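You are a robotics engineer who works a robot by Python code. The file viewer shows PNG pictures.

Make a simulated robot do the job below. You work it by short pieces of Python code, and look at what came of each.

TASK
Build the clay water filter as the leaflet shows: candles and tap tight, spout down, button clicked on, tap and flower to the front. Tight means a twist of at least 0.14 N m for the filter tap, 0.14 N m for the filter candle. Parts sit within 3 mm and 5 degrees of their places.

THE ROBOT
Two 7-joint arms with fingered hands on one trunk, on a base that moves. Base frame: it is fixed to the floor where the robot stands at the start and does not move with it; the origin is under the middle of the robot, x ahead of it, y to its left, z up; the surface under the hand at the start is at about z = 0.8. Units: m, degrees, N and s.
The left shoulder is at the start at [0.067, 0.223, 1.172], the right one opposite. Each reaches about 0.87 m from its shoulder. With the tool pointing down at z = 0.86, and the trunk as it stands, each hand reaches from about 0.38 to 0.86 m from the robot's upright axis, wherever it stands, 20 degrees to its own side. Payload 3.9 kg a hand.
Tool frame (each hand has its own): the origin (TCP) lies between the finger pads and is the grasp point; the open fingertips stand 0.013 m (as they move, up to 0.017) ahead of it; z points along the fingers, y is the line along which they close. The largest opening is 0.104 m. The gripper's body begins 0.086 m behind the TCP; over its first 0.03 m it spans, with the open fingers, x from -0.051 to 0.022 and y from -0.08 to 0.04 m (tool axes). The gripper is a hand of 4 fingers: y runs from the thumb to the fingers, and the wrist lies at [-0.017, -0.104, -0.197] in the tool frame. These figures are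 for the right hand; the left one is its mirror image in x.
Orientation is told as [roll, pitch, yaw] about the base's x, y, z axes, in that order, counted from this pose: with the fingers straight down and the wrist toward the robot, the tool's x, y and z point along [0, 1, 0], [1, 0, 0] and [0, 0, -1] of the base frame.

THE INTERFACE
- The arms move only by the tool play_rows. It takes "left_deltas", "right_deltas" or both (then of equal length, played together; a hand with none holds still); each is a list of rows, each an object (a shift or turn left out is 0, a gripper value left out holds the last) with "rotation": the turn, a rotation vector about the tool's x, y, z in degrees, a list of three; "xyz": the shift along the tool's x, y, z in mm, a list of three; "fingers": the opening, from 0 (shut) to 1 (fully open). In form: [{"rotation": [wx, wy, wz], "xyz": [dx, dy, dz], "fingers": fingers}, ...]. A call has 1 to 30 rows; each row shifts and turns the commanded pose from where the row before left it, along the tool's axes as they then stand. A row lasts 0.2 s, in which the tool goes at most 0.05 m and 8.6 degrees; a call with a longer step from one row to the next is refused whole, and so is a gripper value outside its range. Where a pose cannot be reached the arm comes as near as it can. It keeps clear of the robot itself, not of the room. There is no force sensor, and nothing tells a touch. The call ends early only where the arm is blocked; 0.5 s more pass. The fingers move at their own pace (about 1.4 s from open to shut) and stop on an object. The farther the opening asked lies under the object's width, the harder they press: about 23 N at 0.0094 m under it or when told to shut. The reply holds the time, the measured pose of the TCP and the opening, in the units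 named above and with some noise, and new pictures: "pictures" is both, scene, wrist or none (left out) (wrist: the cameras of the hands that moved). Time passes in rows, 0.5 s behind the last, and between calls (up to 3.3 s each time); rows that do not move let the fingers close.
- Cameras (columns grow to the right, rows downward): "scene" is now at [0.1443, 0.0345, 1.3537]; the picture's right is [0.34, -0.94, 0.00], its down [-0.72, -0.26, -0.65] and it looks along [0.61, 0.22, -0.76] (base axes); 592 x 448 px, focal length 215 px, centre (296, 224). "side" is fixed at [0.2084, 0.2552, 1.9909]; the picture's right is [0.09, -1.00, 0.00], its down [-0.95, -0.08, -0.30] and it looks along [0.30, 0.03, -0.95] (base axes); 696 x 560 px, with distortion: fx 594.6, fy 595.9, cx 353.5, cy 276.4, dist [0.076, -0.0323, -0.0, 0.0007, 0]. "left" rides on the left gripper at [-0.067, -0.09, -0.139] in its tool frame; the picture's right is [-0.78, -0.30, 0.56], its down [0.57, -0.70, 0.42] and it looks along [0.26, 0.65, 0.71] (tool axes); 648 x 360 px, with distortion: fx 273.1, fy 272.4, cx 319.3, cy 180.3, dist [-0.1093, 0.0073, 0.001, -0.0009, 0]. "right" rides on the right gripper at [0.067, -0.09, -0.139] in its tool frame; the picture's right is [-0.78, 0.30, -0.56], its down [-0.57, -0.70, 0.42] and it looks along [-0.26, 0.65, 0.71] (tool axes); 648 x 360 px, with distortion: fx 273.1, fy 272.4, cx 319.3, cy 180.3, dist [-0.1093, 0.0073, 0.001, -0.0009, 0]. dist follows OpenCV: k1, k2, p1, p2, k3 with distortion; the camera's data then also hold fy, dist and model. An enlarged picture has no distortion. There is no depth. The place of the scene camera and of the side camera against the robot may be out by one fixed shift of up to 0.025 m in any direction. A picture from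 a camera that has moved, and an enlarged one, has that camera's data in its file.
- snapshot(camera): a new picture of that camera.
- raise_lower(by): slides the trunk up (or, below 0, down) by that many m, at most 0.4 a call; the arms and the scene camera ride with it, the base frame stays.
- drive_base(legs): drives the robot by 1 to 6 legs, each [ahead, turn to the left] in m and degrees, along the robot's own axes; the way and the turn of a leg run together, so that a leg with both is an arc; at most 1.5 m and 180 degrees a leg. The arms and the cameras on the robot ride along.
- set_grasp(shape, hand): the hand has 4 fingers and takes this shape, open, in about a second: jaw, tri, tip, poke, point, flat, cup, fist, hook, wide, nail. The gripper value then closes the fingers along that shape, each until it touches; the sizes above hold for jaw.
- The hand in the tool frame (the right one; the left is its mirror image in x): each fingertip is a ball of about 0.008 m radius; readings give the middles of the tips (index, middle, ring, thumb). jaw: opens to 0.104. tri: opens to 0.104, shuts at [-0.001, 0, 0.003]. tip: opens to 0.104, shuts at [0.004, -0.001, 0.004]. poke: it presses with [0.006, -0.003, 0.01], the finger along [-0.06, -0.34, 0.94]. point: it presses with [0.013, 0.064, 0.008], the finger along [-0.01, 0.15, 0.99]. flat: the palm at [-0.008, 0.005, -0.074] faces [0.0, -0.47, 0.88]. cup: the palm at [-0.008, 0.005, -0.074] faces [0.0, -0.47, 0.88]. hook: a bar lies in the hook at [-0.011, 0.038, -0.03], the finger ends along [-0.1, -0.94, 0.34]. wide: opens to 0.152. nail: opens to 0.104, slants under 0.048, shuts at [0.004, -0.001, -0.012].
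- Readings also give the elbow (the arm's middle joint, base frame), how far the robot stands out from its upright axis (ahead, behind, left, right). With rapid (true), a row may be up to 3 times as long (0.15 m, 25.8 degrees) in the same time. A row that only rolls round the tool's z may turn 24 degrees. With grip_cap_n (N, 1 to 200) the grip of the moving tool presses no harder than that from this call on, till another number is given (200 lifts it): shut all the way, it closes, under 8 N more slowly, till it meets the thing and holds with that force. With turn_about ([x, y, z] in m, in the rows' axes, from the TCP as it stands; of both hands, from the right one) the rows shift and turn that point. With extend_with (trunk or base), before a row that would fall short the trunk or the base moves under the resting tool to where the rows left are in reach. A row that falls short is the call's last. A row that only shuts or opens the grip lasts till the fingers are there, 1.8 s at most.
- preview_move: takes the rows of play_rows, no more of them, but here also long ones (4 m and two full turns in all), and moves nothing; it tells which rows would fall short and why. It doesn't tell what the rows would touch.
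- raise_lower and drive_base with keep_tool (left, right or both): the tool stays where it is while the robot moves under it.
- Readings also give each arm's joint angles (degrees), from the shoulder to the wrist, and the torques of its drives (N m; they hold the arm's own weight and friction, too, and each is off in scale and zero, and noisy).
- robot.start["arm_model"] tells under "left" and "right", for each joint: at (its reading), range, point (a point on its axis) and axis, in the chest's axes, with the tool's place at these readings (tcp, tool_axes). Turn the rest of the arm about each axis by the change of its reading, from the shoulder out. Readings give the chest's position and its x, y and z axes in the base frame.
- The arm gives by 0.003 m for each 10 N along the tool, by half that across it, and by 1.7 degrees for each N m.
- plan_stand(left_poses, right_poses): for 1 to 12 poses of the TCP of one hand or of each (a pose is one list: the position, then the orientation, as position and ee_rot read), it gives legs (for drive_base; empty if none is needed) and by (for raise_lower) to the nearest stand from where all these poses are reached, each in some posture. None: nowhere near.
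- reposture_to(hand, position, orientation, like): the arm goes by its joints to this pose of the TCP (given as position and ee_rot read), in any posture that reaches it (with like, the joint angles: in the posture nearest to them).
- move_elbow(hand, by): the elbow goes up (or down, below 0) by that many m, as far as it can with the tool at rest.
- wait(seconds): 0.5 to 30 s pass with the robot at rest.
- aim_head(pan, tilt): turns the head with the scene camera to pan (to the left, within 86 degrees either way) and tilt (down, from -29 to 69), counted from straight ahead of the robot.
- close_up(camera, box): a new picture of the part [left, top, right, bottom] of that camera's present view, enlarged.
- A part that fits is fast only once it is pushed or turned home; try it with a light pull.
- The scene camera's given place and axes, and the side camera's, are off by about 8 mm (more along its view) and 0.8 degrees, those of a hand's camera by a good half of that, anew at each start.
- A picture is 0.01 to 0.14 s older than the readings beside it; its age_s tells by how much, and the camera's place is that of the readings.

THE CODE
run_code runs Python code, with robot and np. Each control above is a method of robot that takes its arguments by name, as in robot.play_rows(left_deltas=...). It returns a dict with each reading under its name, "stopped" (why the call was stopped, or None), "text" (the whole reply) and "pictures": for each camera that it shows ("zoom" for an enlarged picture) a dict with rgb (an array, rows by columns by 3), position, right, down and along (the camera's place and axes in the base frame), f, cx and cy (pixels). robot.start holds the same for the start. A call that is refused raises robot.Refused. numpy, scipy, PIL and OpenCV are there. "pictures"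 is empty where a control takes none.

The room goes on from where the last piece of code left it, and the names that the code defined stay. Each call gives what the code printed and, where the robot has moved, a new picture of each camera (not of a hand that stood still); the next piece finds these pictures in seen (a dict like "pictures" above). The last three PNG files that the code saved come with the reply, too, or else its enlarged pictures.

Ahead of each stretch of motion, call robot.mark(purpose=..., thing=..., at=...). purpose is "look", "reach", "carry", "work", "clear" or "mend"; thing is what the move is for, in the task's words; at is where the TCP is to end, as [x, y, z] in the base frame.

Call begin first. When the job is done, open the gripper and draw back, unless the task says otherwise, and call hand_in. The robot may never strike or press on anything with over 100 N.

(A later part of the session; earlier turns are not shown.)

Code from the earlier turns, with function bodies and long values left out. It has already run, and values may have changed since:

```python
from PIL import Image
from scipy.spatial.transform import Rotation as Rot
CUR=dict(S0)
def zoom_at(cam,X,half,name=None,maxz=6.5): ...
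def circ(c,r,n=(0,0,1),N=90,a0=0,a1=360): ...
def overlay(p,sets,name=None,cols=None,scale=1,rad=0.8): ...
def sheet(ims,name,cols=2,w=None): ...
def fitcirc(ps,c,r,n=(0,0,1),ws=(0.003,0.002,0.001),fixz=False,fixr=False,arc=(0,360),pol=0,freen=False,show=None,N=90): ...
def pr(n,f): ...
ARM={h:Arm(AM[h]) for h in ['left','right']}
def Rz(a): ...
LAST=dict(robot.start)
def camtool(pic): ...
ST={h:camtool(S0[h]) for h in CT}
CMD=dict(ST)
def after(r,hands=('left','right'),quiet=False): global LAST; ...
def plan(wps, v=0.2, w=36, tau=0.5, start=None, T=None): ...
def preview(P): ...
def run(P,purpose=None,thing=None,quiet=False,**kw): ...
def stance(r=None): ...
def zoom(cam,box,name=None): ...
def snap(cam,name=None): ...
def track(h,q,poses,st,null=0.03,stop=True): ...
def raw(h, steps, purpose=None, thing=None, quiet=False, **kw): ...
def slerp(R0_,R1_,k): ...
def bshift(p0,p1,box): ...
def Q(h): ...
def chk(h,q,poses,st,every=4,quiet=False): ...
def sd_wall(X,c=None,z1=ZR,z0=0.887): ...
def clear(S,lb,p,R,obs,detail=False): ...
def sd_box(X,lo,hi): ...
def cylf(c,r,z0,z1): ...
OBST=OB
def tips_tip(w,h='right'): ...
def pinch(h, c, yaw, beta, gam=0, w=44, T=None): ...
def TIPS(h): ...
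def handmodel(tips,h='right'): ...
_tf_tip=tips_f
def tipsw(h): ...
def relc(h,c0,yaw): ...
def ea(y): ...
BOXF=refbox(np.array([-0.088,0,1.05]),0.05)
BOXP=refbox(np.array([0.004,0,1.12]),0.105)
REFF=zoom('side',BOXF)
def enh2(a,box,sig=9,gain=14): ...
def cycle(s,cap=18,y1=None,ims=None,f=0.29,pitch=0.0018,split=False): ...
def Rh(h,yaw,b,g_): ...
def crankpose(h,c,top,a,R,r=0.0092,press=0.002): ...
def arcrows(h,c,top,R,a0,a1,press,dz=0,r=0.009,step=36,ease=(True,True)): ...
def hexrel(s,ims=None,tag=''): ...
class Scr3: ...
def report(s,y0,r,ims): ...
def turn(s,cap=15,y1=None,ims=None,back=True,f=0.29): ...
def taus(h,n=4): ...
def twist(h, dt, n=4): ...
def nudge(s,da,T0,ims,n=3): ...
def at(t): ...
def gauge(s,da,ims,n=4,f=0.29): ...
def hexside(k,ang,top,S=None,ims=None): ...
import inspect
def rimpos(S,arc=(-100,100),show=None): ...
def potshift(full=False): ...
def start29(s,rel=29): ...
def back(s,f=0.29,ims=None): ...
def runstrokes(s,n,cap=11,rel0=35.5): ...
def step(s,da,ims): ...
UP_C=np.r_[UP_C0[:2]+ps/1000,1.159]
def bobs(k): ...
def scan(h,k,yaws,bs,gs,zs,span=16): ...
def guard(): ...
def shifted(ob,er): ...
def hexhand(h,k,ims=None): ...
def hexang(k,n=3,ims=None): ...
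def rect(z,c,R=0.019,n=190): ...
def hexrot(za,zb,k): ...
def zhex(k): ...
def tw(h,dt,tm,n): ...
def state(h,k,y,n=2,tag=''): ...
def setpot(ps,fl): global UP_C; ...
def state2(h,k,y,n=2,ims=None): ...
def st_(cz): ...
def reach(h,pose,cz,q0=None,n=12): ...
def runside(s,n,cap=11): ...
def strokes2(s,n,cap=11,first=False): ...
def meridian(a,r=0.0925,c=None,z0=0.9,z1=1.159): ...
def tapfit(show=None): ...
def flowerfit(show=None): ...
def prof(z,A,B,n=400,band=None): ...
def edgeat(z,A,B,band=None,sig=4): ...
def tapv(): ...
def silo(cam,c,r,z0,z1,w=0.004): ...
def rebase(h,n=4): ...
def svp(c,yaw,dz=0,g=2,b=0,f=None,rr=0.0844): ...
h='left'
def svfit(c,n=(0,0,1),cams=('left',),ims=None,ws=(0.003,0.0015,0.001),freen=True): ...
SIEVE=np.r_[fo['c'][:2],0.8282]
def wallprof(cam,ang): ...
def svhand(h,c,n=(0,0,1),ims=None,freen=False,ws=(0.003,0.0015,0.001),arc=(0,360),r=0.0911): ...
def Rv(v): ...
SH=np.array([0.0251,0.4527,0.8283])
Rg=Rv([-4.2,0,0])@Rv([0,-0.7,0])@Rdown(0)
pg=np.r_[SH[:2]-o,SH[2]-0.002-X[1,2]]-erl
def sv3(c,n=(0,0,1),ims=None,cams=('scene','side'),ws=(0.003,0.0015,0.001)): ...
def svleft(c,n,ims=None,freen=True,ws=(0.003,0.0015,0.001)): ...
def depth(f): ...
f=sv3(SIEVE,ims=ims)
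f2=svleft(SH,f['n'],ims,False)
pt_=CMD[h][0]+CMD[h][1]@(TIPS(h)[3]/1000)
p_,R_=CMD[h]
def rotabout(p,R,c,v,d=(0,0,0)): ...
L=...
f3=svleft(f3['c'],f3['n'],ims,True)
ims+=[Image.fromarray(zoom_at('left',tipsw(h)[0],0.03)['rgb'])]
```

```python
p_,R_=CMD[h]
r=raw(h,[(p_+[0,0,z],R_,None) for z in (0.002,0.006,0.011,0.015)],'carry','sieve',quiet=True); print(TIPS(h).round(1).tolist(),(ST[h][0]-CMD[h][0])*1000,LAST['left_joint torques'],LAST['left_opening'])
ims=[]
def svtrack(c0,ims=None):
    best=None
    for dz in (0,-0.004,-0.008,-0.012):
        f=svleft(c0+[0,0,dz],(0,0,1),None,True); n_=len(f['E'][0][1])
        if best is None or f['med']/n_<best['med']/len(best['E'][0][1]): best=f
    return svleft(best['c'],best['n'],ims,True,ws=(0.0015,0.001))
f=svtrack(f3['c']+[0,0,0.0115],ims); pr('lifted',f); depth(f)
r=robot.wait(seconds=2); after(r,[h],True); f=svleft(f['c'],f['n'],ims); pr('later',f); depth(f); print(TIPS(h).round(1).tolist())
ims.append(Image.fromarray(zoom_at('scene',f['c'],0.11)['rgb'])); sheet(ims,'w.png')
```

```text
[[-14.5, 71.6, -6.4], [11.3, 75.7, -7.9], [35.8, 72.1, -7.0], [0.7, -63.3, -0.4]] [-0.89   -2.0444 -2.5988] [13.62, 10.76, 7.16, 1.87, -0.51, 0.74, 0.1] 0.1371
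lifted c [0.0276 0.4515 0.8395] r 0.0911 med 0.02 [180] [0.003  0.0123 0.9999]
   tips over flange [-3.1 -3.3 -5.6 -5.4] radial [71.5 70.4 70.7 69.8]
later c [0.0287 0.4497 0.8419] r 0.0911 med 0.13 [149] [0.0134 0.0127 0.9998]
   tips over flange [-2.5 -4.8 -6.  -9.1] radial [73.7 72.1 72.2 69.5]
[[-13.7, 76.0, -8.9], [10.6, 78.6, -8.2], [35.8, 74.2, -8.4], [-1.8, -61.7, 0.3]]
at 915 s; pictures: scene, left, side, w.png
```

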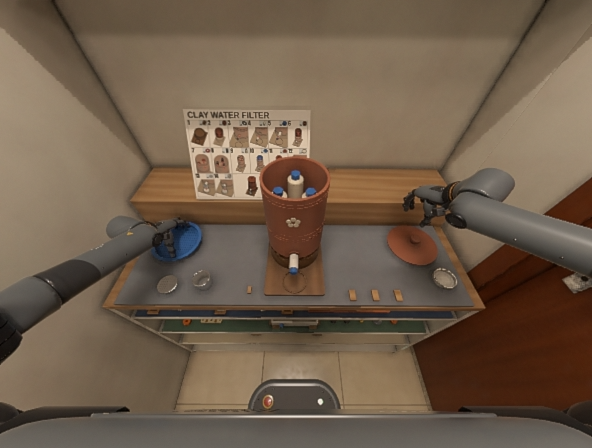

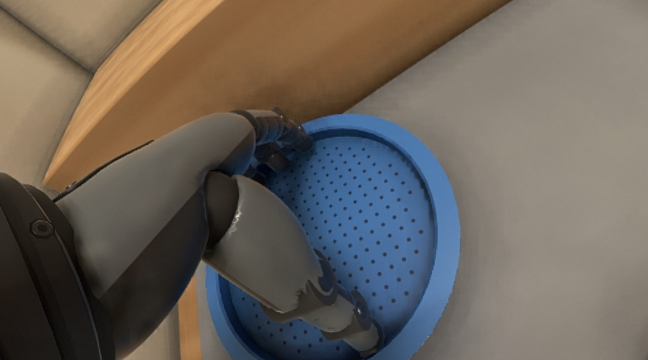

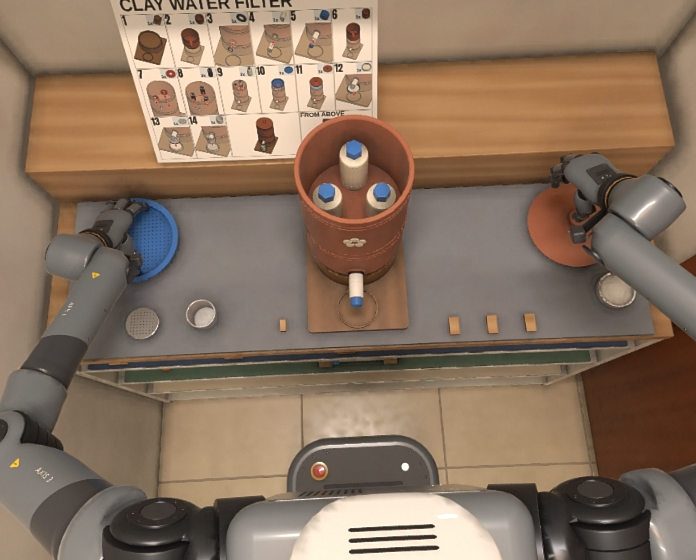

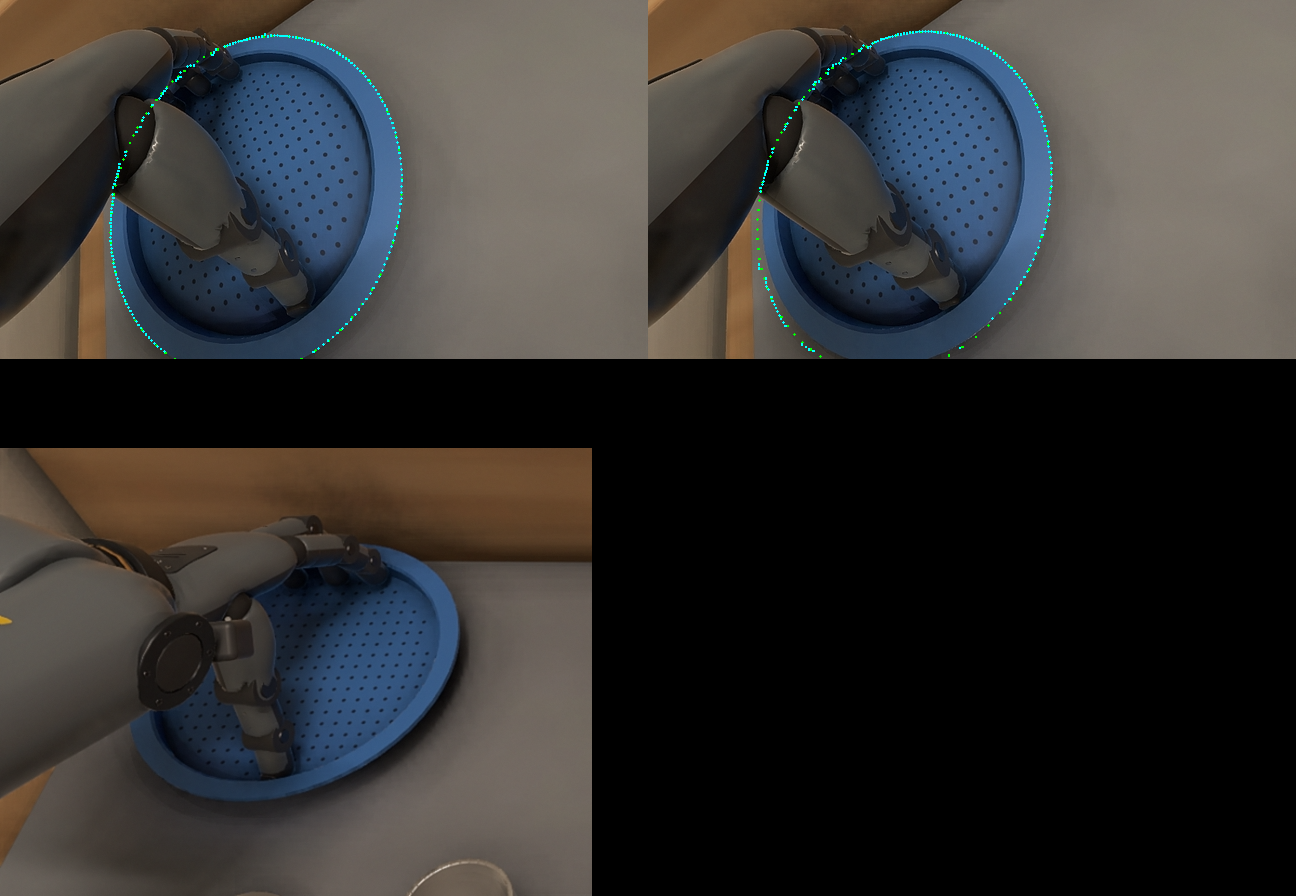

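```python
def svbest(c0,n0=(0,0,1),ims=None):
    best=None
    for d in ([0,0,0],[0.003,0,0],[0.003,0,-0.003],[0,0,-0.003],[0.005,0.002,0],[-0.003,0,0]):
        f=svleft(c0+np.array(d),n0,None,True); f=svleft(f['c'],f['n'],None,True,ws=(0.0015,0.001)); sc=(f['med']+0.02)/len(f['E'][0][1])**3
        if best is None or sc<best[0]: best=(sc,f)
    return svleft(best[1]['c'],best[1]['n'],ims,True,ws=(0.001,))
ims=[]; f=svbest(np.array([0.030,0.4515,0.8395]),ims=ims); pr('now',f); depth(f)
r=robot.wait(seconds=2); after(r,[h],True); f=svbest(f['c'],f['n'],ims); pr('later',f); depth(f); print(TIPS(h).round(1).tolist(),LAST['t']); sheet(ims,'w.png')
```

```text
now c [0.0307 0.4488 0.838 ] r 0.0911 med 0.07 [195] [-0.0111 -0.0186  0.9998]
   tips over flange [ 0.4 -2.6 -4.6 -3.2] radial [71.5 70.1 70.5 71.5]
later c [0.0305 0.4488 0.838 ] r 0.0911 med 0.06 [190] [-0.0027 -0.0295  0.9996]
   tips over flange [ 0.6 -4.4 -3.5 -4.8] radial [70.9 68.8 69.5 71.9]
[[-13.7, 75.1, -8.2], [11.3, 77.2, -5.9], [35.7, 72.8, -9.2], [-2.1, -62.3, 1.5]] 927.9
at 939 s; pictures: scene, side, w.png
```

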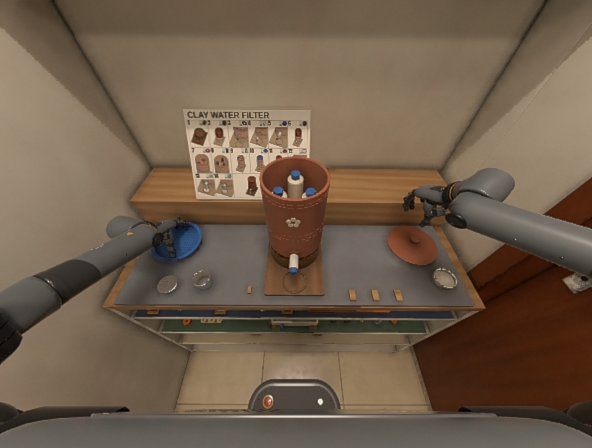

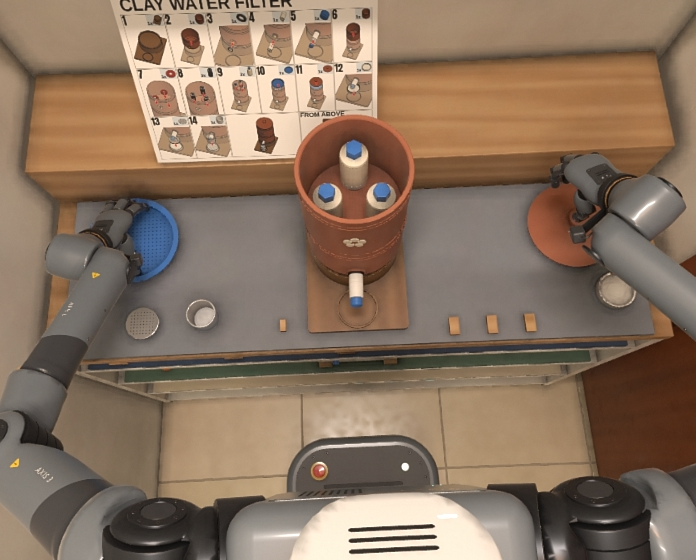

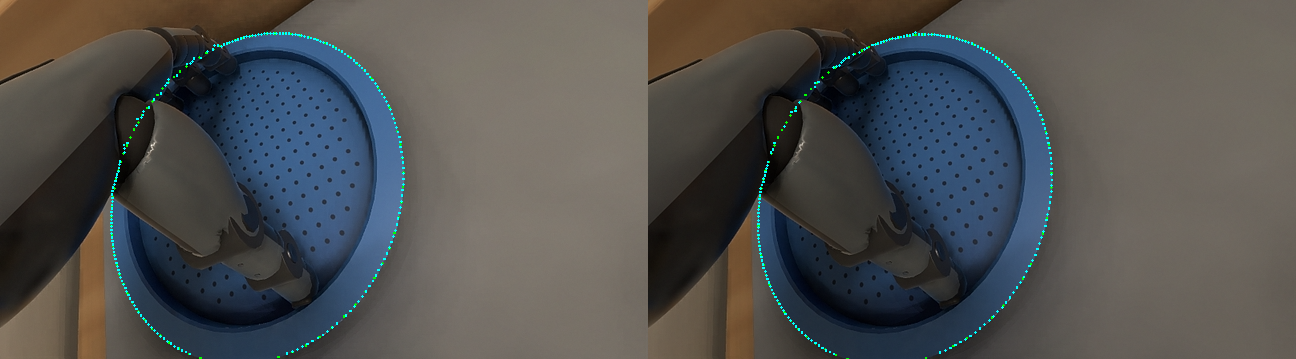

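```python
pS,RS=ST[h]; HC=RS.T@(f['c']-pS); HN=RS.T@f['n']; print(HC*1000,HN)
def lev(R,nt):
    n=R@nt; ax=np.cross(n,[0,0,1.]); return Rot.from_rotvec(ax/np.linalg.norm(ax)*np.arcsin(np.linalg.norm(ax))).as_matrix()@R
RL0=lev(CMD[h][1],HN)
def sp(c,yaw,R=None):
    R_=Rz(yaw)@(RL0 if R is None else R); return np.array(c)-R_@HC,R_
c_=CMD[h][0]+CMD[h][1]@HC; YP=-35; TOP=np.array([UP_C[0],UP_C[1],1.162])
W=[sp(c_+[-0.012,-0.004,0.035],0),sp([-0.02,0.40,1.0],-3),sp([-0.03,0.29,1.14],-12),sp([-0.02,0.19,1.205],-22),sp([0.0,0.06,1.205],-32),sp(TOP+[0,0,0.027],YP)]
P=plan({h:W},v=[0.07,0.15,0.16,0.15,0.14,0.08],w=30,tau=0.7); print(len(P[h]),preview(P)); chk(h,Q(h),P[h],stance(),every=5)
ring=np.vstack([circ(np.zeros(3),0.091,N=48),circ(np.array([0,0,-0.0155]),0.082,N=48)])
best={}
for i,q in enumerate(P[h]):
    X=q[0]+q[1]@HC+ring
    for k in ('wall','shelf','leaf','lwall','cup'):
        d=OBST[k](X).min()*1000 if k!='wall' else sd_wall(X).min()*1000
        if k not in best or d<best[k][0]: best[k]=(round(d,1),i)
print(best); guard(); sheet([Image.fromarray(CUR['left']['rgb'])],'w.png')
```

```text
[ 9.8248  8.2576 -7.3792] [-0.1045 -0.0398 -0.9937]
29 every row is in reach
   l 0 [ 25.  59. -46.  72.  62. -30.  18.] e 0.0000 elbow [-0.39  0.45  1.18]
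   l 5 [ 19.  72. -41.  92.  62. -35.  27.] e 0.0000 elbow [-0.43  0.48  1.23]
   l 10 [ 17.  88. -32. 116.  67. -43.  36.] e 0.0000 elbow [-0.45  0.5   1.31]
   l 15 [ 33.  86. -28. 125.  76. -61.  37.] e 0.0000 elbow [-0.42  0.5   1.32]
   l 20 [ 54.  66. -39. 121.  74. -74.  38.] e 0.0000 elbow [-0.32  0.44  1.29]
   l 25 [ 64.  51. -49. 113.  68. -74.  39.] e 0.0000 elbow [-0.26  0.38  1.28]
   l 28 [ 66.  48. -51. 111.  67. -73.  39.] e 0.0000 elbow [-0.25  0.37  1.28]
left worst err 0.0000 margin 18.86
{'wall': (np.float64(14.6), 28), 'shelf': (np.float64(6.3), 0), 'leaf': (np.float64(2.7), 0), 'lwall': (np.float64(91.2), 0), 'cup': (np.float64(90.9), 4)}
at 941 s; pictures: scene, side, w.png
```

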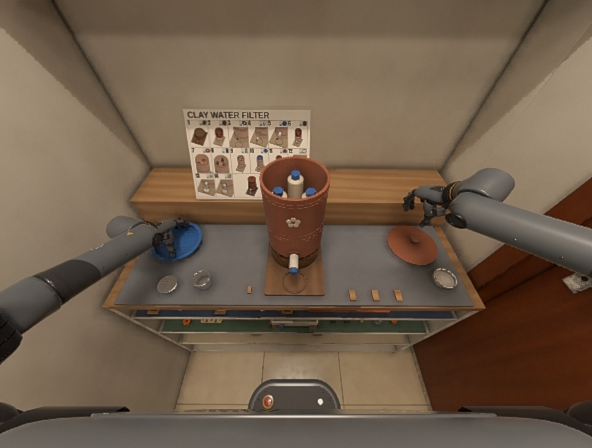

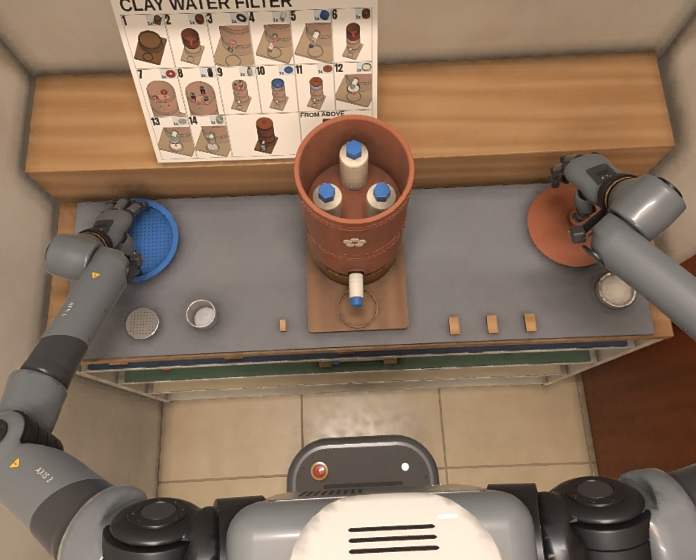

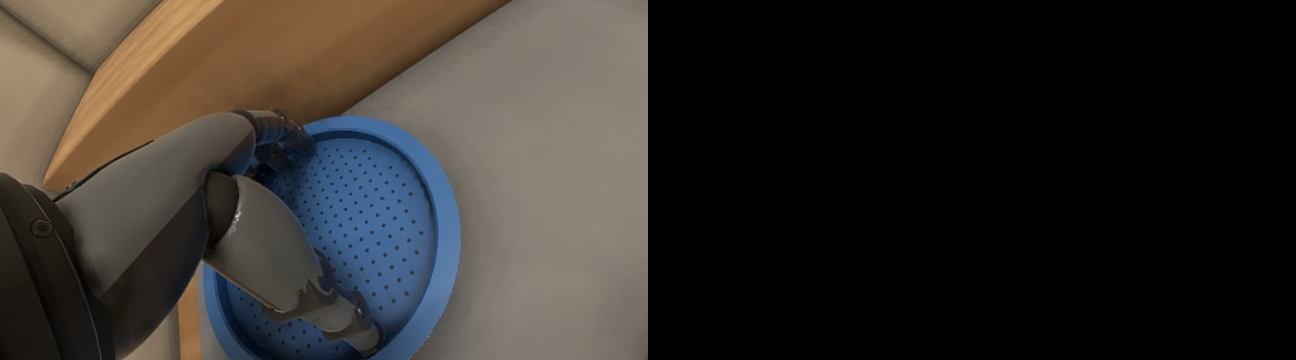

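```python
def quickfit(c,n,ims=None):
    p_=zoom('left',[130,100,598,360]); f=fitcirc([p_],c,0.0911,n=n,ws=(0.003,0.002,0.0015,0.001),fixr=True,freen=True,N=240); Rt=camtool(snap('left')) if False else None
    if ims is not None: ims.append(overlay(p_,[circ(f['c'],0.0911,f['n']),f['E'][0][1]]))
    return f
ims=[]; g_=quickfit(f['c'],f['n'],ims); pr('check',g_); depth(g_)
if np.linalg.norm(g_['c']-f['c'])<0.0015 and np.linalg.norm(g_['n']-f['n'])<0.025:
    run(P,'carry','sieve'); pS,RS=ST[h]; print(TIPS(h).round(1).tolist())
    g_=quickfit(pS+RS@HC,RS@HN,ims); pr('over pot',g_); depth(g_)
    ZS=zoom('side',BOXP); ZC=zoom_at('scene',TOP,0.11); ims+=[overlay(ZS,[circ(g_['c'],0.0911,g_['n']),circ(UP_C,0.092)]),overlay(ZC,[circ(g_['c'],0.0911,g_['n']),circ(UP_C,0.092)])]
sheet(ims,'w.png')
```

```text
check c [0.0305 0.4489 0.8382] r 0.0911 med 0.02 [192] [-0.0069 -0.0213  0.9998]
   tips over flange [ 0.  -4.8 -3.6 -4.7] radial [70.9 68.9 69.5 71.9]
t 949.8 stopped None chest z 1.3153
   left joints allow a turn about the tool's z of [120.0, -160.0]
  left [-0.0096 -0.0041  1.1816] z [-0.095 -0.069 -0.993] y [ 0.821 -0.57  -0.039] open 0.1201 | err mm [-0.8 -1.5 -1.4] deg [-0.32  0.17  0.26]
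     q [64.6, 47.0, -49.5, 111.2, 66.2, -74.6, 39.6] elbow [-0.251  0.368  1.272] tau [15.82, 3.78, 8.57, 1.14, -0.97, 0.8, 0.13]
[[-13.7, 75.1, -8.2], [11.3, 77.2, -5.9], [36.4, 73.7, -9.2], [-2.6, -60.4, 1.3]]
over pot c [0.0038 0.     1.1877] r 0.0911 med 0.03 [194] [0.0043 0.0154 0.9999]
   tips over flange [-0.  -4.8 -3.8 -4.5] radial [70.8 68.6 70.2 70.4]
at 954 s; pictures: scene, left, side, w.png
```

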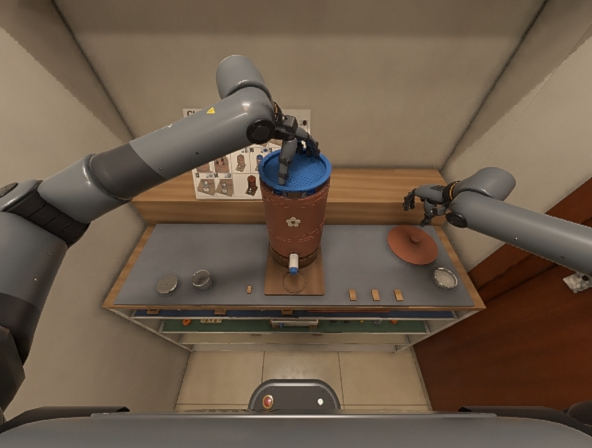

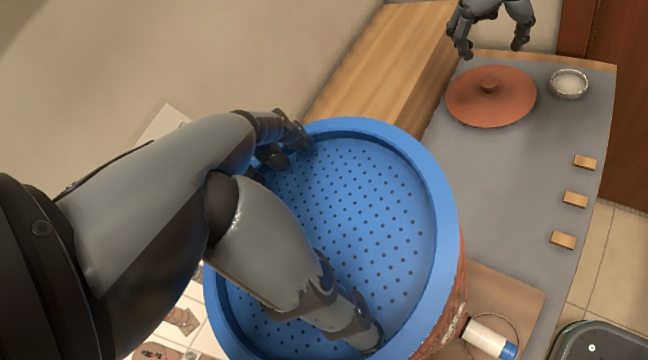

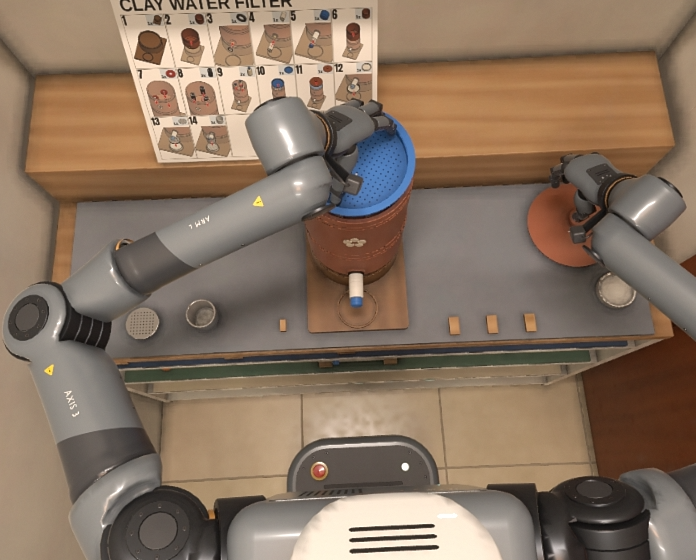

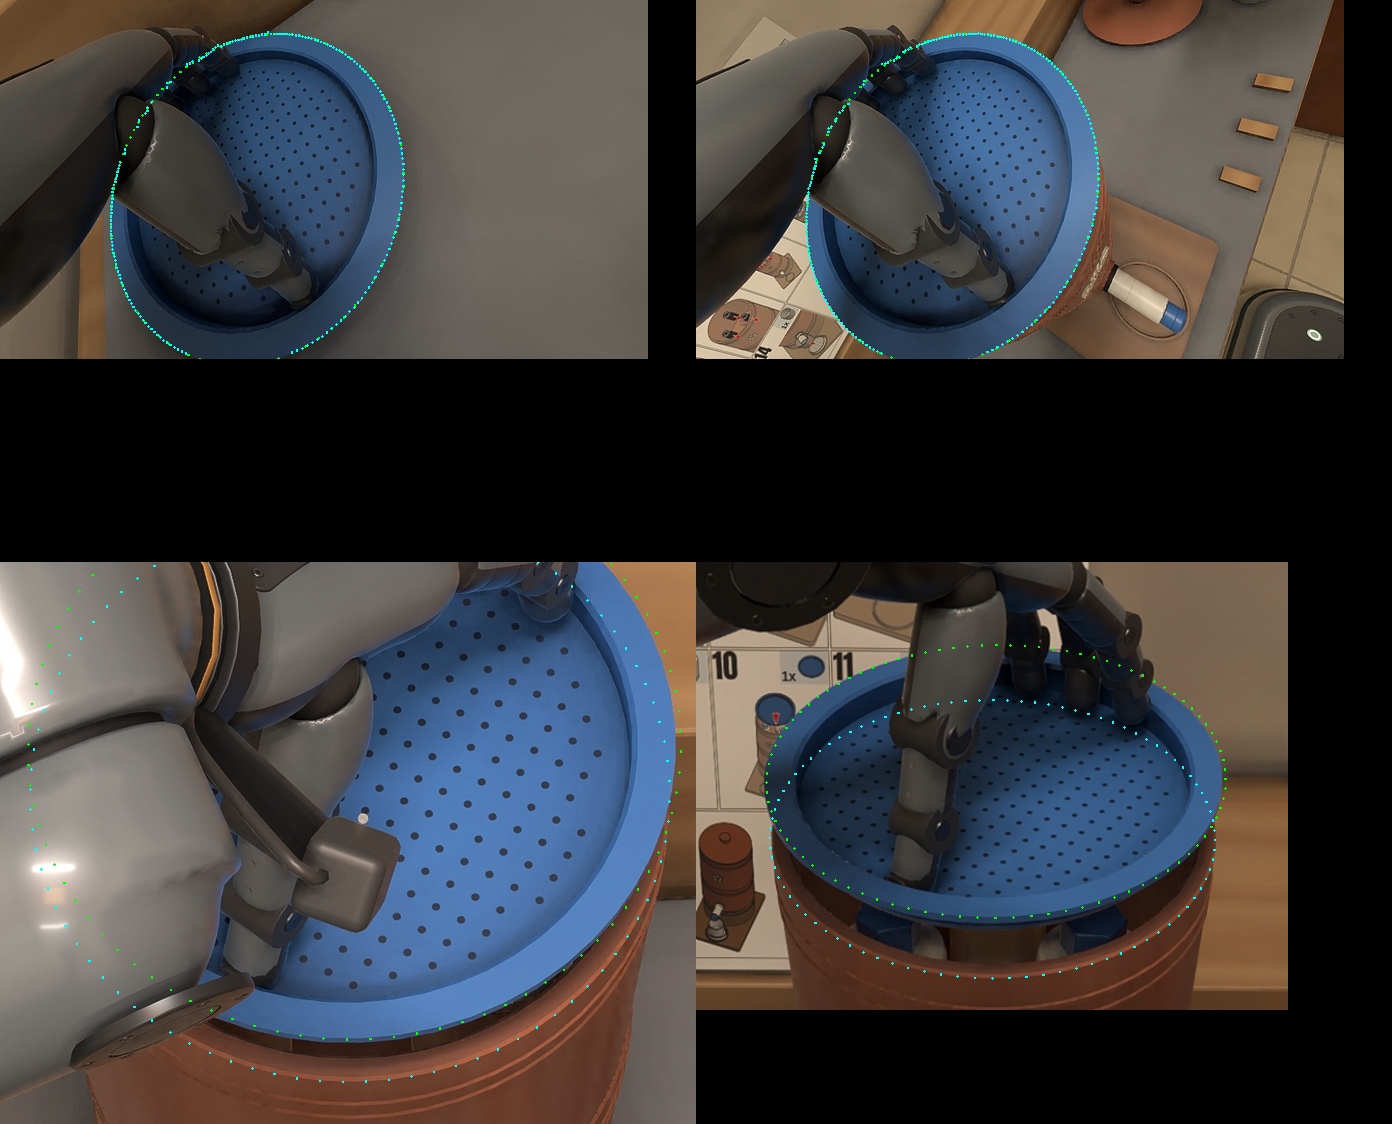

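```python
fs=fitcirc([ZS,ZC],g_['c'],0.0911,n=g_['n'],ws=(0.003,0.002,0.001),fixr=True,freen=True,N=200); pr('sieve',fs)
fs2=fitcirc([ZS,ZC],fs['c'],0.0911,n=(0,0,1),ws=(0.002,0.001),fixr=True,N=200); pr('sieve level',fs2)
fp=fitcirc([ZS,ZC],UP_C,0.092,ws=(0.002,0.001),fixr=True,fixz=True,N=200,arc=(110,260)); pr('pot',fp); print(UP_C)
for z in (ZS,ZC):
    a=fitcirc([z],fs['c'],0.0911,n=fs['n'],ws=(0.002,0.001),fixr=True,fixz=True,N=200); b=fitcirc([z],UP_C,0.092,ws=(0.002,0.001),fixr=True,fixz=True,N=200,arc=(110,260)); print(((a['c']-b['c'])*1000).round(1))
sheet([overlay(p_,[circ(fs['c'],0.0911,fs['n']),E]) for p_,E in fs['E']],'w.png')
```

```text
sieve c [0.004  0.0015 1.1865] r 0.0911 med 0.13 [102, 160] [-0.0103  0.0157  0.9998]
sieve level c [0.004  0.0017 1.1858] r 0.0911 med 0.18 [91, 132] 
pot c [0.0046 0.0009 1.159 ] r 0.0920 med 0.08 [151, 166] 
[0.0042 0.0012 1.159 ]
[-0.5  0.6 27.5]
[-0.7  0.5 27.5]
at 954 s; pictures: w.png
```

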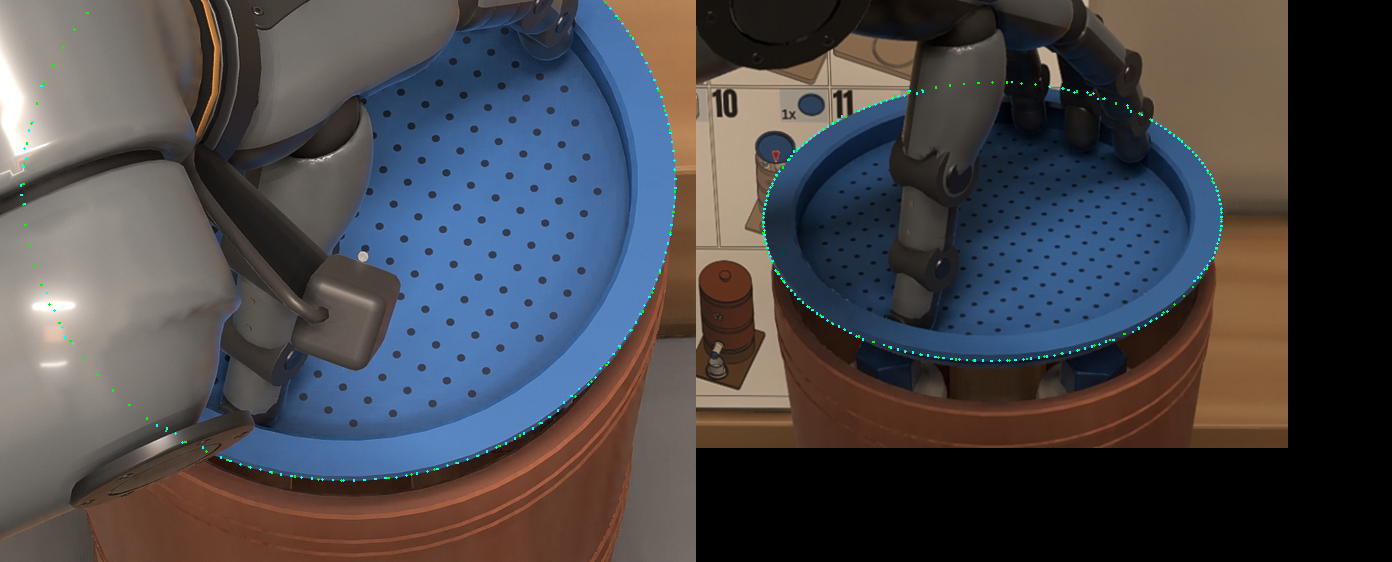

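```python
p_,R_=CMD[h]; c_=p_+R_@HC; p1,R1=rotabout(p_,R_,c_,[0.85,0,0],[0.0002,-0.0005,0])
r=raw(h,[(p1+[0,0,-z],R1,None) for z in (0.004,0.010,0.015,0.019,0.0225,0.025,0.026)],'carry','sieve',quiet=True)
print(TIPS(h).round(1).tolist(),(ST[h][0]-CMD[h][0])*1000,LAST['left_joint torques'])
ZS=zoom('side',BOXP); ZC=zoom_at('scene',TOP,0.11)
fs=fitcirc([ZS,ZC],TOP,0.0911,ws=(0.002,0.001),fixr=True,freen=True,N=200); pr('sieve',fs)
sheet([overlay(ZS,[circ(TOP,0.0911)]),overlay(ZC,[circ(TOP,0.0911)])],'w.png')
```

```text
[[-13.7, 75.1, -8.2], [11.3, 77.2, -5.9], [36.4, 73.7, -9.2], [-2.6, -60.4, 1.3]] [-0.7978 -1.4451  0.2178] [15.57, 3.7, 7.59, 1.59, -0.7, 0.53, 0.19]
sieve c [0.0038 0.0007 1.1625] r 0.0911 med 0.10 [104, 170] [-0.0146  0.0017  0.9999]
at 960 s; pictures: scene, left, side, w.png
```

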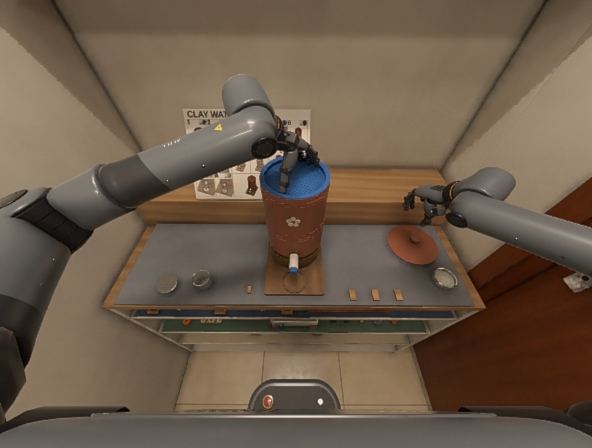

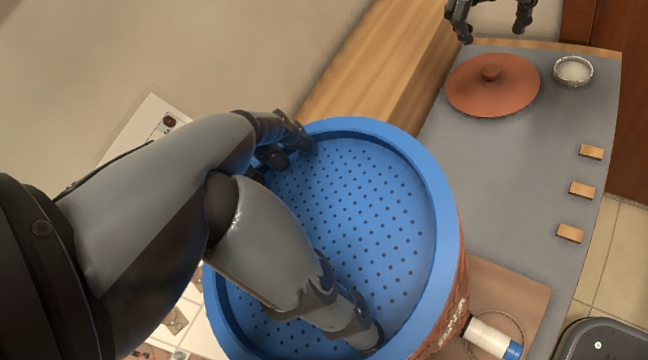

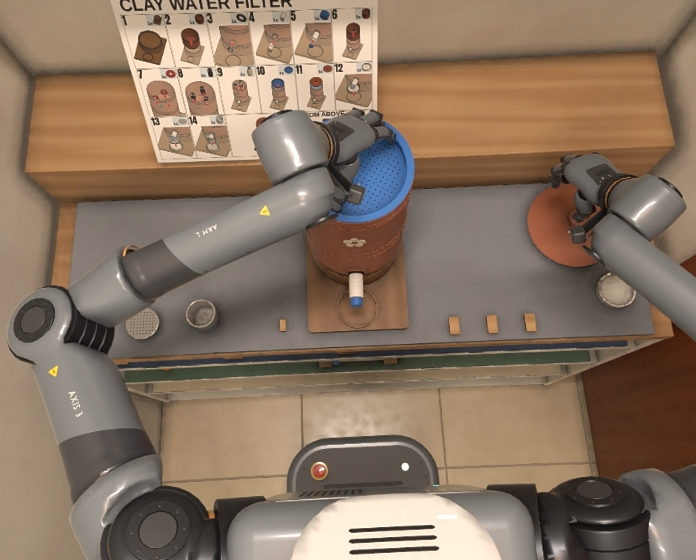

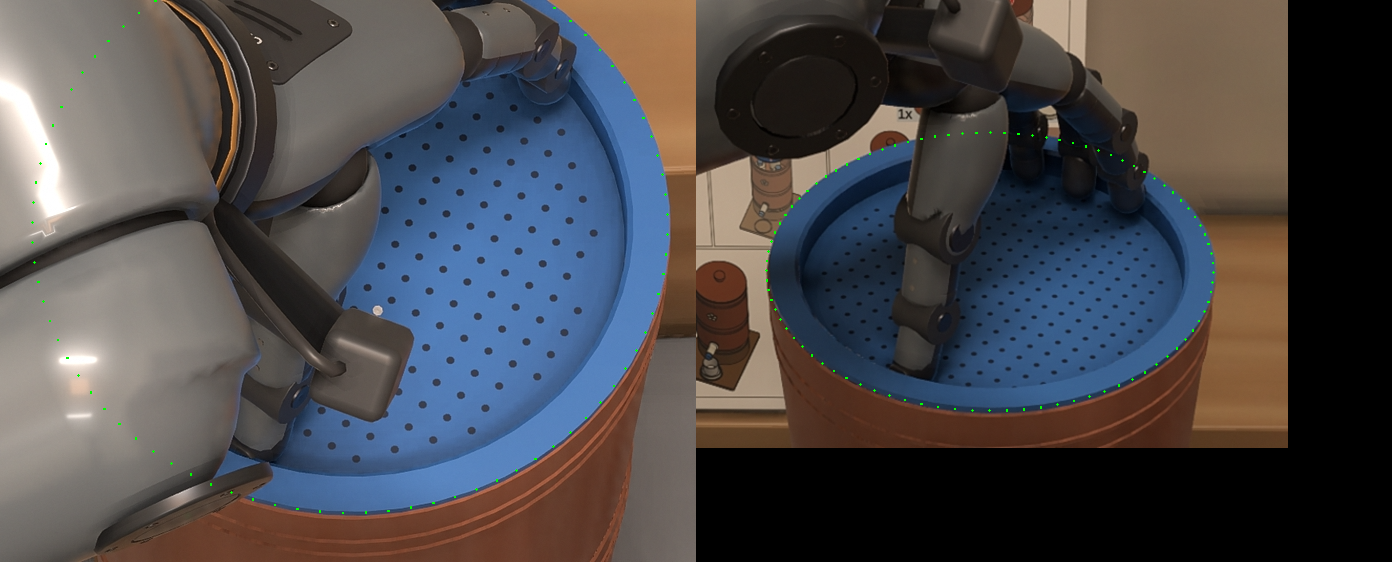

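```python
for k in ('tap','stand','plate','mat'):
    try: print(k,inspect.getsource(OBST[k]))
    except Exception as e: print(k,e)
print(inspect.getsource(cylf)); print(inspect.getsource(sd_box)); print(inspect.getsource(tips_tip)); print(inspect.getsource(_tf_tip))
RING=np.array([-0.1319,0.0006])
def sd_tap(X):
    a=np.hypot(X[:,1]-0.003,X[:,2]-0.927)-0.0132; b=np.maximum(-0.155-X[:,0],X[:,0]+0.08); d=np.hypot(np.maximum(a,0),np.maximum(b,0))+np.minimum(np.maximum(a,b),0)
    return np.minimum(d,cylf(np.array([-0.128,0.003]),0.008,0.896,0.927)(X))
def sd_ring(X):
    a=np.abs(np.hypot(X[:,0]-RING[0],X[:,1]-RING[1])-0.039)-0.0016; b=X[:,2]-0.830; return np.hypot(np.maximum(a,0),np.maximum(b,0))+np.minimum(np.maximum(a,b),0)
UO={'tap':sd_tap,'ring':sd_ring,'pot':cylf(np.array([0.004,0]),0.093,0.887,1.2),'stand':OBST['stand'],'plate':OBST['plate'],'mat':OBST['mat']}
def dp(h,c,yaw,b,w,g=0): return pinch(h,c,yaw,b,g,T=tips_tip(w,h))
def search(h,z,w,wo,yaws,bs):
    Sc,lc=handmodel(tips_tip(w,h),h); So,lo=handmodel(tips_tip(wo,h),h); out=[]
    for y in yaws:
        row=[]
        for b in bs:
            q=dp(h,np.r_[RING,z],y,b,w); ob={k:v for k,v in UO.items() if k not in('ring',)}; a=min(clear(Sc,lc,*q,ob,True),clear(So,lo,*q,ob,True)); row.append('%5.1f %-5s%-6s'%(a[0],a[1],a[2]))
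        print('%4d'%y,' '.join(row))
bs=(30,40,50,60,70); print(bs); search('left',0.846,63,76,range(-30,-151,-15),bs)
```

```text
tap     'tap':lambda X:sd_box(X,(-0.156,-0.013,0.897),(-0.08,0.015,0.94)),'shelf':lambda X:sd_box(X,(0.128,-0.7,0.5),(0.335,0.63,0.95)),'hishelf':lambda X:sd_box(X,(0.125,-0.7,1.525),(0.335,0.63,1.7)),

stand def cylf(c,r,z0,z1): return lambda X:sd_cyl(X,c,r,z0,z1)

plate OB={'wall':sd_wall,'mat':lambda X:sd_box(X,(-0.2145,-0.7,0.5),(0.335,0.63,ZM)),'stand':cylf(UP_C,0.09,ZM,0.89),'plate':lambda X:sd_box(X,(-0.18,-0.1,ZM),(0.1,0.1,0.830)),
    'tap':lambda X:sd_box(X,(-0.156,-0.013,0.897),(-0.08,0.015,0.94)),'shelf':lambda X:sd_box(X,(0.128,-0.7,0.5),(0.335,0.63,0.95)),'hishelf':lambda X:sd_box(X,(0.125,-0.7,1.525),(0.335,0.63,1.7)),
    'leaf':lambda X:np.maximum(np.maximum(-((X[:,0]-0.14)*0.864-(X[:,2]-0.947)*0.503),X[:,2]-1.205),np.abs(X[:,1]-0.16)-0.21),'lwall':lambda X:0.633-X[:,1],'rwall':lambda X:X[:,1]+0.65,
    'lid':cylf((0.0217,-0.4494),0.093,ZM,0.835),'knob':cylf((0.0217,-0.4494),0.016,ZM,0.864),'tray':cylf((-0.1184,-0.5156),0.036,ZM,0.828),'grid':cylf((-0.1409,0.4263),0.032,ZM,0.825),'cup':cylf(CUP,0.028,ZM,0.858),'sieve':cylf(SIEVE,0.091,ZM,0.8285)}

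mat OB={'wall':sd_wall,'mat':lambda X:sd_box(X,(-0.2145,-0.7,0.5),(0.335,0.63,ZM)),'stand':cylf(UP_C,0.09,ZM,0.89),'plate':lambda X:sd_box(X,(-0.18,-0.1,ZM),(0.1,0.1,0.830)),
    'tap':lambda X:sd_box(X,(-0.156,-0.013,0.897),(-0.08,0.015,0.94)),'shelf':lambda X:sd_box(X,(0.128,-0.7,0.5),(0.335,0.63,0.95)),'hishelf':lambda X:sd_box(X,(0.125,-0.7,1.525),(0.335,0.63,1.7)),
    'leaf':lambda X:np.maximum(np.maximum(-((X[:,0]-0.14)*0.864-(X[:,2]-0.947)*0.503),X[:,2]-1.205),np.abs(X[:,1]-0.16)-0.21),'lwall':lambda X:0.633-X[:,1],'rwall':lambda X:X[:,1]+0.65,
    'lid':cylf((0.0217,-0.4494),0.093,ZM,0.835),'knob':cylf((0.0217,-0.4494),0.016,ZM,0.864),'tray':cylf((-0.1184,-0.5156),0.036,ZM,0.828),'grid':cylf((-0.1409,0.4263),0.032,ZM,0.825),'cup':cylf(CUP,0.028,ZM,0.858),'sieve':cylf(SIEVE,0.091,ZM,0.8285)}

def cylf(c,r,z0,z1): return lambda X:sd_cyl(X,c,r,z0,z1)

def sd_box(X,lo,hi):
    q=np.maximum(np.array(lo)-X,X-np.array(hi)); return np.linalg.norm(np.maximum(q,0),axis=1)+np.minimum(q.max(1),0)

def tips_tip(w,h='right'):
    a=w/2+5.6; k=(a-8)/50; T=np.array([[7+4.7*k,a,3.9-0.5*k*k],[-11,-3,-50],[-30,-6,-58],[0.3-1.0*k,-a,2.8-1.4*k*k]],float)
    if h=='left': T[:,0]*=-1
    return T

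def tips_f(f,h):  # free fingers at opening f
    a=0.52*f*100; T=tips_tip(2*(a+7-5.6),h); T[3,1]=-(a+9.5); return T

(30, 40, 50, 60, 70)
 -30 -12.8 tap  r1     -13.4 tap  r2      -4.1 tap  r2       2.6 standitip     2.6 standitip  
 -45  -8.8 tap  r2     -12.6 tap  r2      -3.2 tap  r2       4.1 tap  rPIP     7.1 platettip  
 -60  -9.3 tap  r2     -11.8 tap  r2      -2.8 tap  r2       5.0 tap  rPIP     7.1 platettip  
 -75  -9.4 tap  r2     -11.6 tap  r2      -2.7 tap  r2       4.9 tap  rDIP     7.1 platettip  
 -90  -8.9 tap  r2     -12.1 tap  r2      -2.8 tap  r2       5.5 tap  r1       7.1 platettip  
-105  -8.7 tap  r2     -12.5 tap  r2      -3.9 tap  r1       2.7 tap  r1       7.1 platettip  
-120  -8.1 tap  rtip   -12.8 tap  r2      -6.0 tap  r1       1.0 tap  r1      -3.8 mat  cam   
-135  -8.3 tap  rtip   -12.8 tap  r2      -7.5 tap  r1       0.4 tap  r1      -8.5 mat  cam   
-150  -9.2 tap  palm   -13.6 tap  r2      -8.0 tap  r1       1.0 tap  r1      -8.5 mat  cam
at 960 s; pictures: none, as the robot has not moved
```

```python
GRID=np.array([-0.1409,0.4263,0.8248]); TRAY=np.array([-0.1184,-0.5156,0.8281])
def via(h,poses,cz,q0=None,start=None,n=14):
    q=Q(h) if q0 is None else q0; dz=cz-LAST['chest position'][2]; prev=(CMD[h][0]+[0,0,dz],CMD[h][1]) if start is None else start; out=[]
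    for ps_ in poses:
        L=[(prev[0]+(ps_[0]-prev[0])*k,slerp(prev[1],ps_[1],k)) for k in np.linspace(0,1,n+1)[1:]]+[ps_]; o=track(h,q,L,st_(cz),stop=False); q=o[-1][0]; prev=ps_
        out.append('%s e%.3f m%.0f j6max%.0f %s'%(np.degrees(q).round(0).astype(int).tolist(),max(x[1] for x in o),min(ARM[h].margin(x[0]) for x in o),max(np.degrees(x[0][5]) for x in o),o[-1][2].round(2)))
    return out
for cz in (1.316,1.22):
    for yp,yq in ((-45,-75),(-60,-90),(-30,-60)):
        o=via('left',[dp('left',[-0.1,0.3,1.05],yp,30,63),dp('left',GRID-[0,0,0.002],yp,63,63),dp('left',np.r_[RING,0.846],yq,63,63)],cz); print('L',cz,yp,yq,o[1],'|',o[2])
        o=via('right',[dp('right',[-0.1,-0.4,1.05],-yp,30,72),dp('right',TRAY-[0,0,0.005],-yp,63,72),dp('right',np.r_[RING,0.836],-yq,63,72)],cz); print('R',cz,yp,yq,o[1],'|',o[2])
```

```text
L 1.316 -45 -75 [-8, 68, -51, 86, -85, -44, 92] e0.000 m9 j6max-31 [-0.53  0.48  1.19] | [5, 31, -66, 91, -78, -36, 43] e0.000 m47 j6max-36 [-0.48  0.35  1.06]
R 1.316 -45 -75 [12, 76, -75, 75, -84, -48, 110] e0.000 m25 j6max-9 [-0.47 -0.5   1.23] | [16, 34, -79, 89, -71, -46, 48] e0.000 m48 j6max-46 [-0.43 -0.36  1.07]
L 1.316 -60 -90 [-25, 10, 15, 81, -61, 35, -2] e0.000 m18 j6max35 [-0.62  0.27  1.05] | [-24, 4, -27, 91, -81, 17, 3] e0.000 m27 j6max35 [-0.61  0.22  1.04]
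R 1.316 -60 -90 [-21, 52, -1, 79, 162, -25, 170] e0.457 m2 j6max54 [-0.58 -0.45  1.14] | [-1, 33, -46, 105, 157, 10, 160] e0.023 m2 j6max10 [-0.5  -0.37  1.06]
L 1.316 -30 -60 [2, 67, -66, 90, -59, -60, 78] e0.000 m5 j6max-53 [-0.5   0.47  1.18] | [13, 26, -78, 88, -64, -61, 42] e0.000 m47 j6max-61 [-0.44  0.32  1.05]
R 1.316 -30 -60 [-3, 67, -52, 79, -69, -46, 87] e0.000 m15 j6max-30 [-0.51 -0.48  1.18] | [7, 22, -71, 84, -71, -55, 40] e0.000 m45 j6max-48 [-0.47 -0.31  1.04]
L 1.22 -45 -75 [11, 92, -76, 107, -67, -54, 89] e0.016 m2 j6max-24 [-0.49  0.51  1.2 ] | [22, 43, -82, 112, -54, -54, 33] e0.000 m26 j6max-54 [-0.4   0.39  1.01]
R 1.22 -45 -75 [55, 92, -126, 95, -70, -56, 111] e0.000 m8 j6max-8 [-0.43 -0.51  1.24] | [43, 43, -102, 111, -47, -66, 46] e0.000 m23 j6max-57 [-0.32 -0.38  1.06]
L 1.22 -60 -90 [57, 92, -128, 101, -83, -58, 110] e0.014 m2 j6max-5 [-0.43  0.5   1.24] | [47, 54, -103, 113, -58, -47, 55] e0.000 m21 j6max-47 [-0.32  0.41  1.1 ]
R 1.22 -60 -90 [3, 96, -63, 109, 95, 43, -80] e0.000 m8 j6max43 [-0.5  -0.52  1.23] | [39, 54, -81, 126, 147, 44, -157] e0.000 m11 j6max44 [-0.34 -0.42  1.09]
L 1.22 -30 -60 [-6, 80, -55, 111, -51, -61, 69] e0.049 m2 j6max-47 [-0.52  0.5   1.15] | [13, 30, -74, 107, -56, -65, 25] e0.000 m27 j6max-62 [-0.44  0.34  0.96]
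R 1.22 -30 -60 [16, 91, -78, 101, -51, -55, 88] e0.000 m6 j6max-24 [-0.48 -0.51  1.2 ] | [24, 32, -85, 105, -50, -73, 33] e0.000 m27 j6max-58 [-0.39 -0.34  0.98]
at 960 s; pictures: none, as the robot has not moved
```

```python
h='left'; p_,R_=CMD[h]; e1,e2=ea(YP); pt_=p_+R_@(TIPS(h)[3]/1000)
L=[(*rotabout(p_,R_,pt_,-1.3*e2,0.003*e1+[0,0,0.0003]),0.85),(*rotabout(p_,R_,pt_,-2.6*e2,0.0065*e1+[0,0,0.001]),0.80),(*rotabout(p_,R_,pt_,-3*e2,0.0075*e1+[0,0,0.003]),0.74),(*rotabout(p_,R_,pt_,-3*e2,0.0075*e1+[0,0,0.008]),0.68),
   (*rotabout(p_,R_,pt_,-3*e2,0.0075*e1+[0,0,0.018]),None),(*rotabout(p_,R_,pt_,-3*e2,0.006*e1+[0,0.003,0.032]),None),(*rotabout(p_,R_,pt_,-3*e2,0.002*e1+[0,0.010,0.045]),None)]
r=raw(h,L,'clear','sieve',quiet=True); print(TIPS(h).round(1).tolist())
ZS=zoom('side',BOXP); ZC=zoom_at('scene',TOP,0.11)
fs=fitcirc([ZS,ZC],TOP,0.0911,ws=(0.002,0.001),fixr=True,freen=True,N=200); pr('sieve',fs)
F_=zoom('side',BOXF); print(bshift(REFF,F_,(270,210,425,280)),bshift(REFF,F_,(285,400,405,500)))
LID=np.array([0.0217,-0.4494,0.864]); ims=[overlay(ZC,[circ(TOP,0.0911)])]+[Image.fromarray(zoom_at(c_,LID-[0,0,0.02],0.06)['rgb']) for c_ in ('right','scene','left')]; sheet(ims,'w.png')
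```

```text
[[-11.9, 57.9, 3.3], [11.0, 60.6, 4.4], [35.4, 58.8, 0.3], [-0.2, -59.8, 1.3]]
sieve c [0.0058 0.0002 1.1618] r 0.0911 med 0.12 [103, 174] [-0.0172  0.0011  0.9999]
(np.float64(-13.2), np.float64(-0.2), 0.91) (np.float64(-3.5), np.float64(2.1), 1.0)
at 968 s; pictures: scene, left, side, w.png
```

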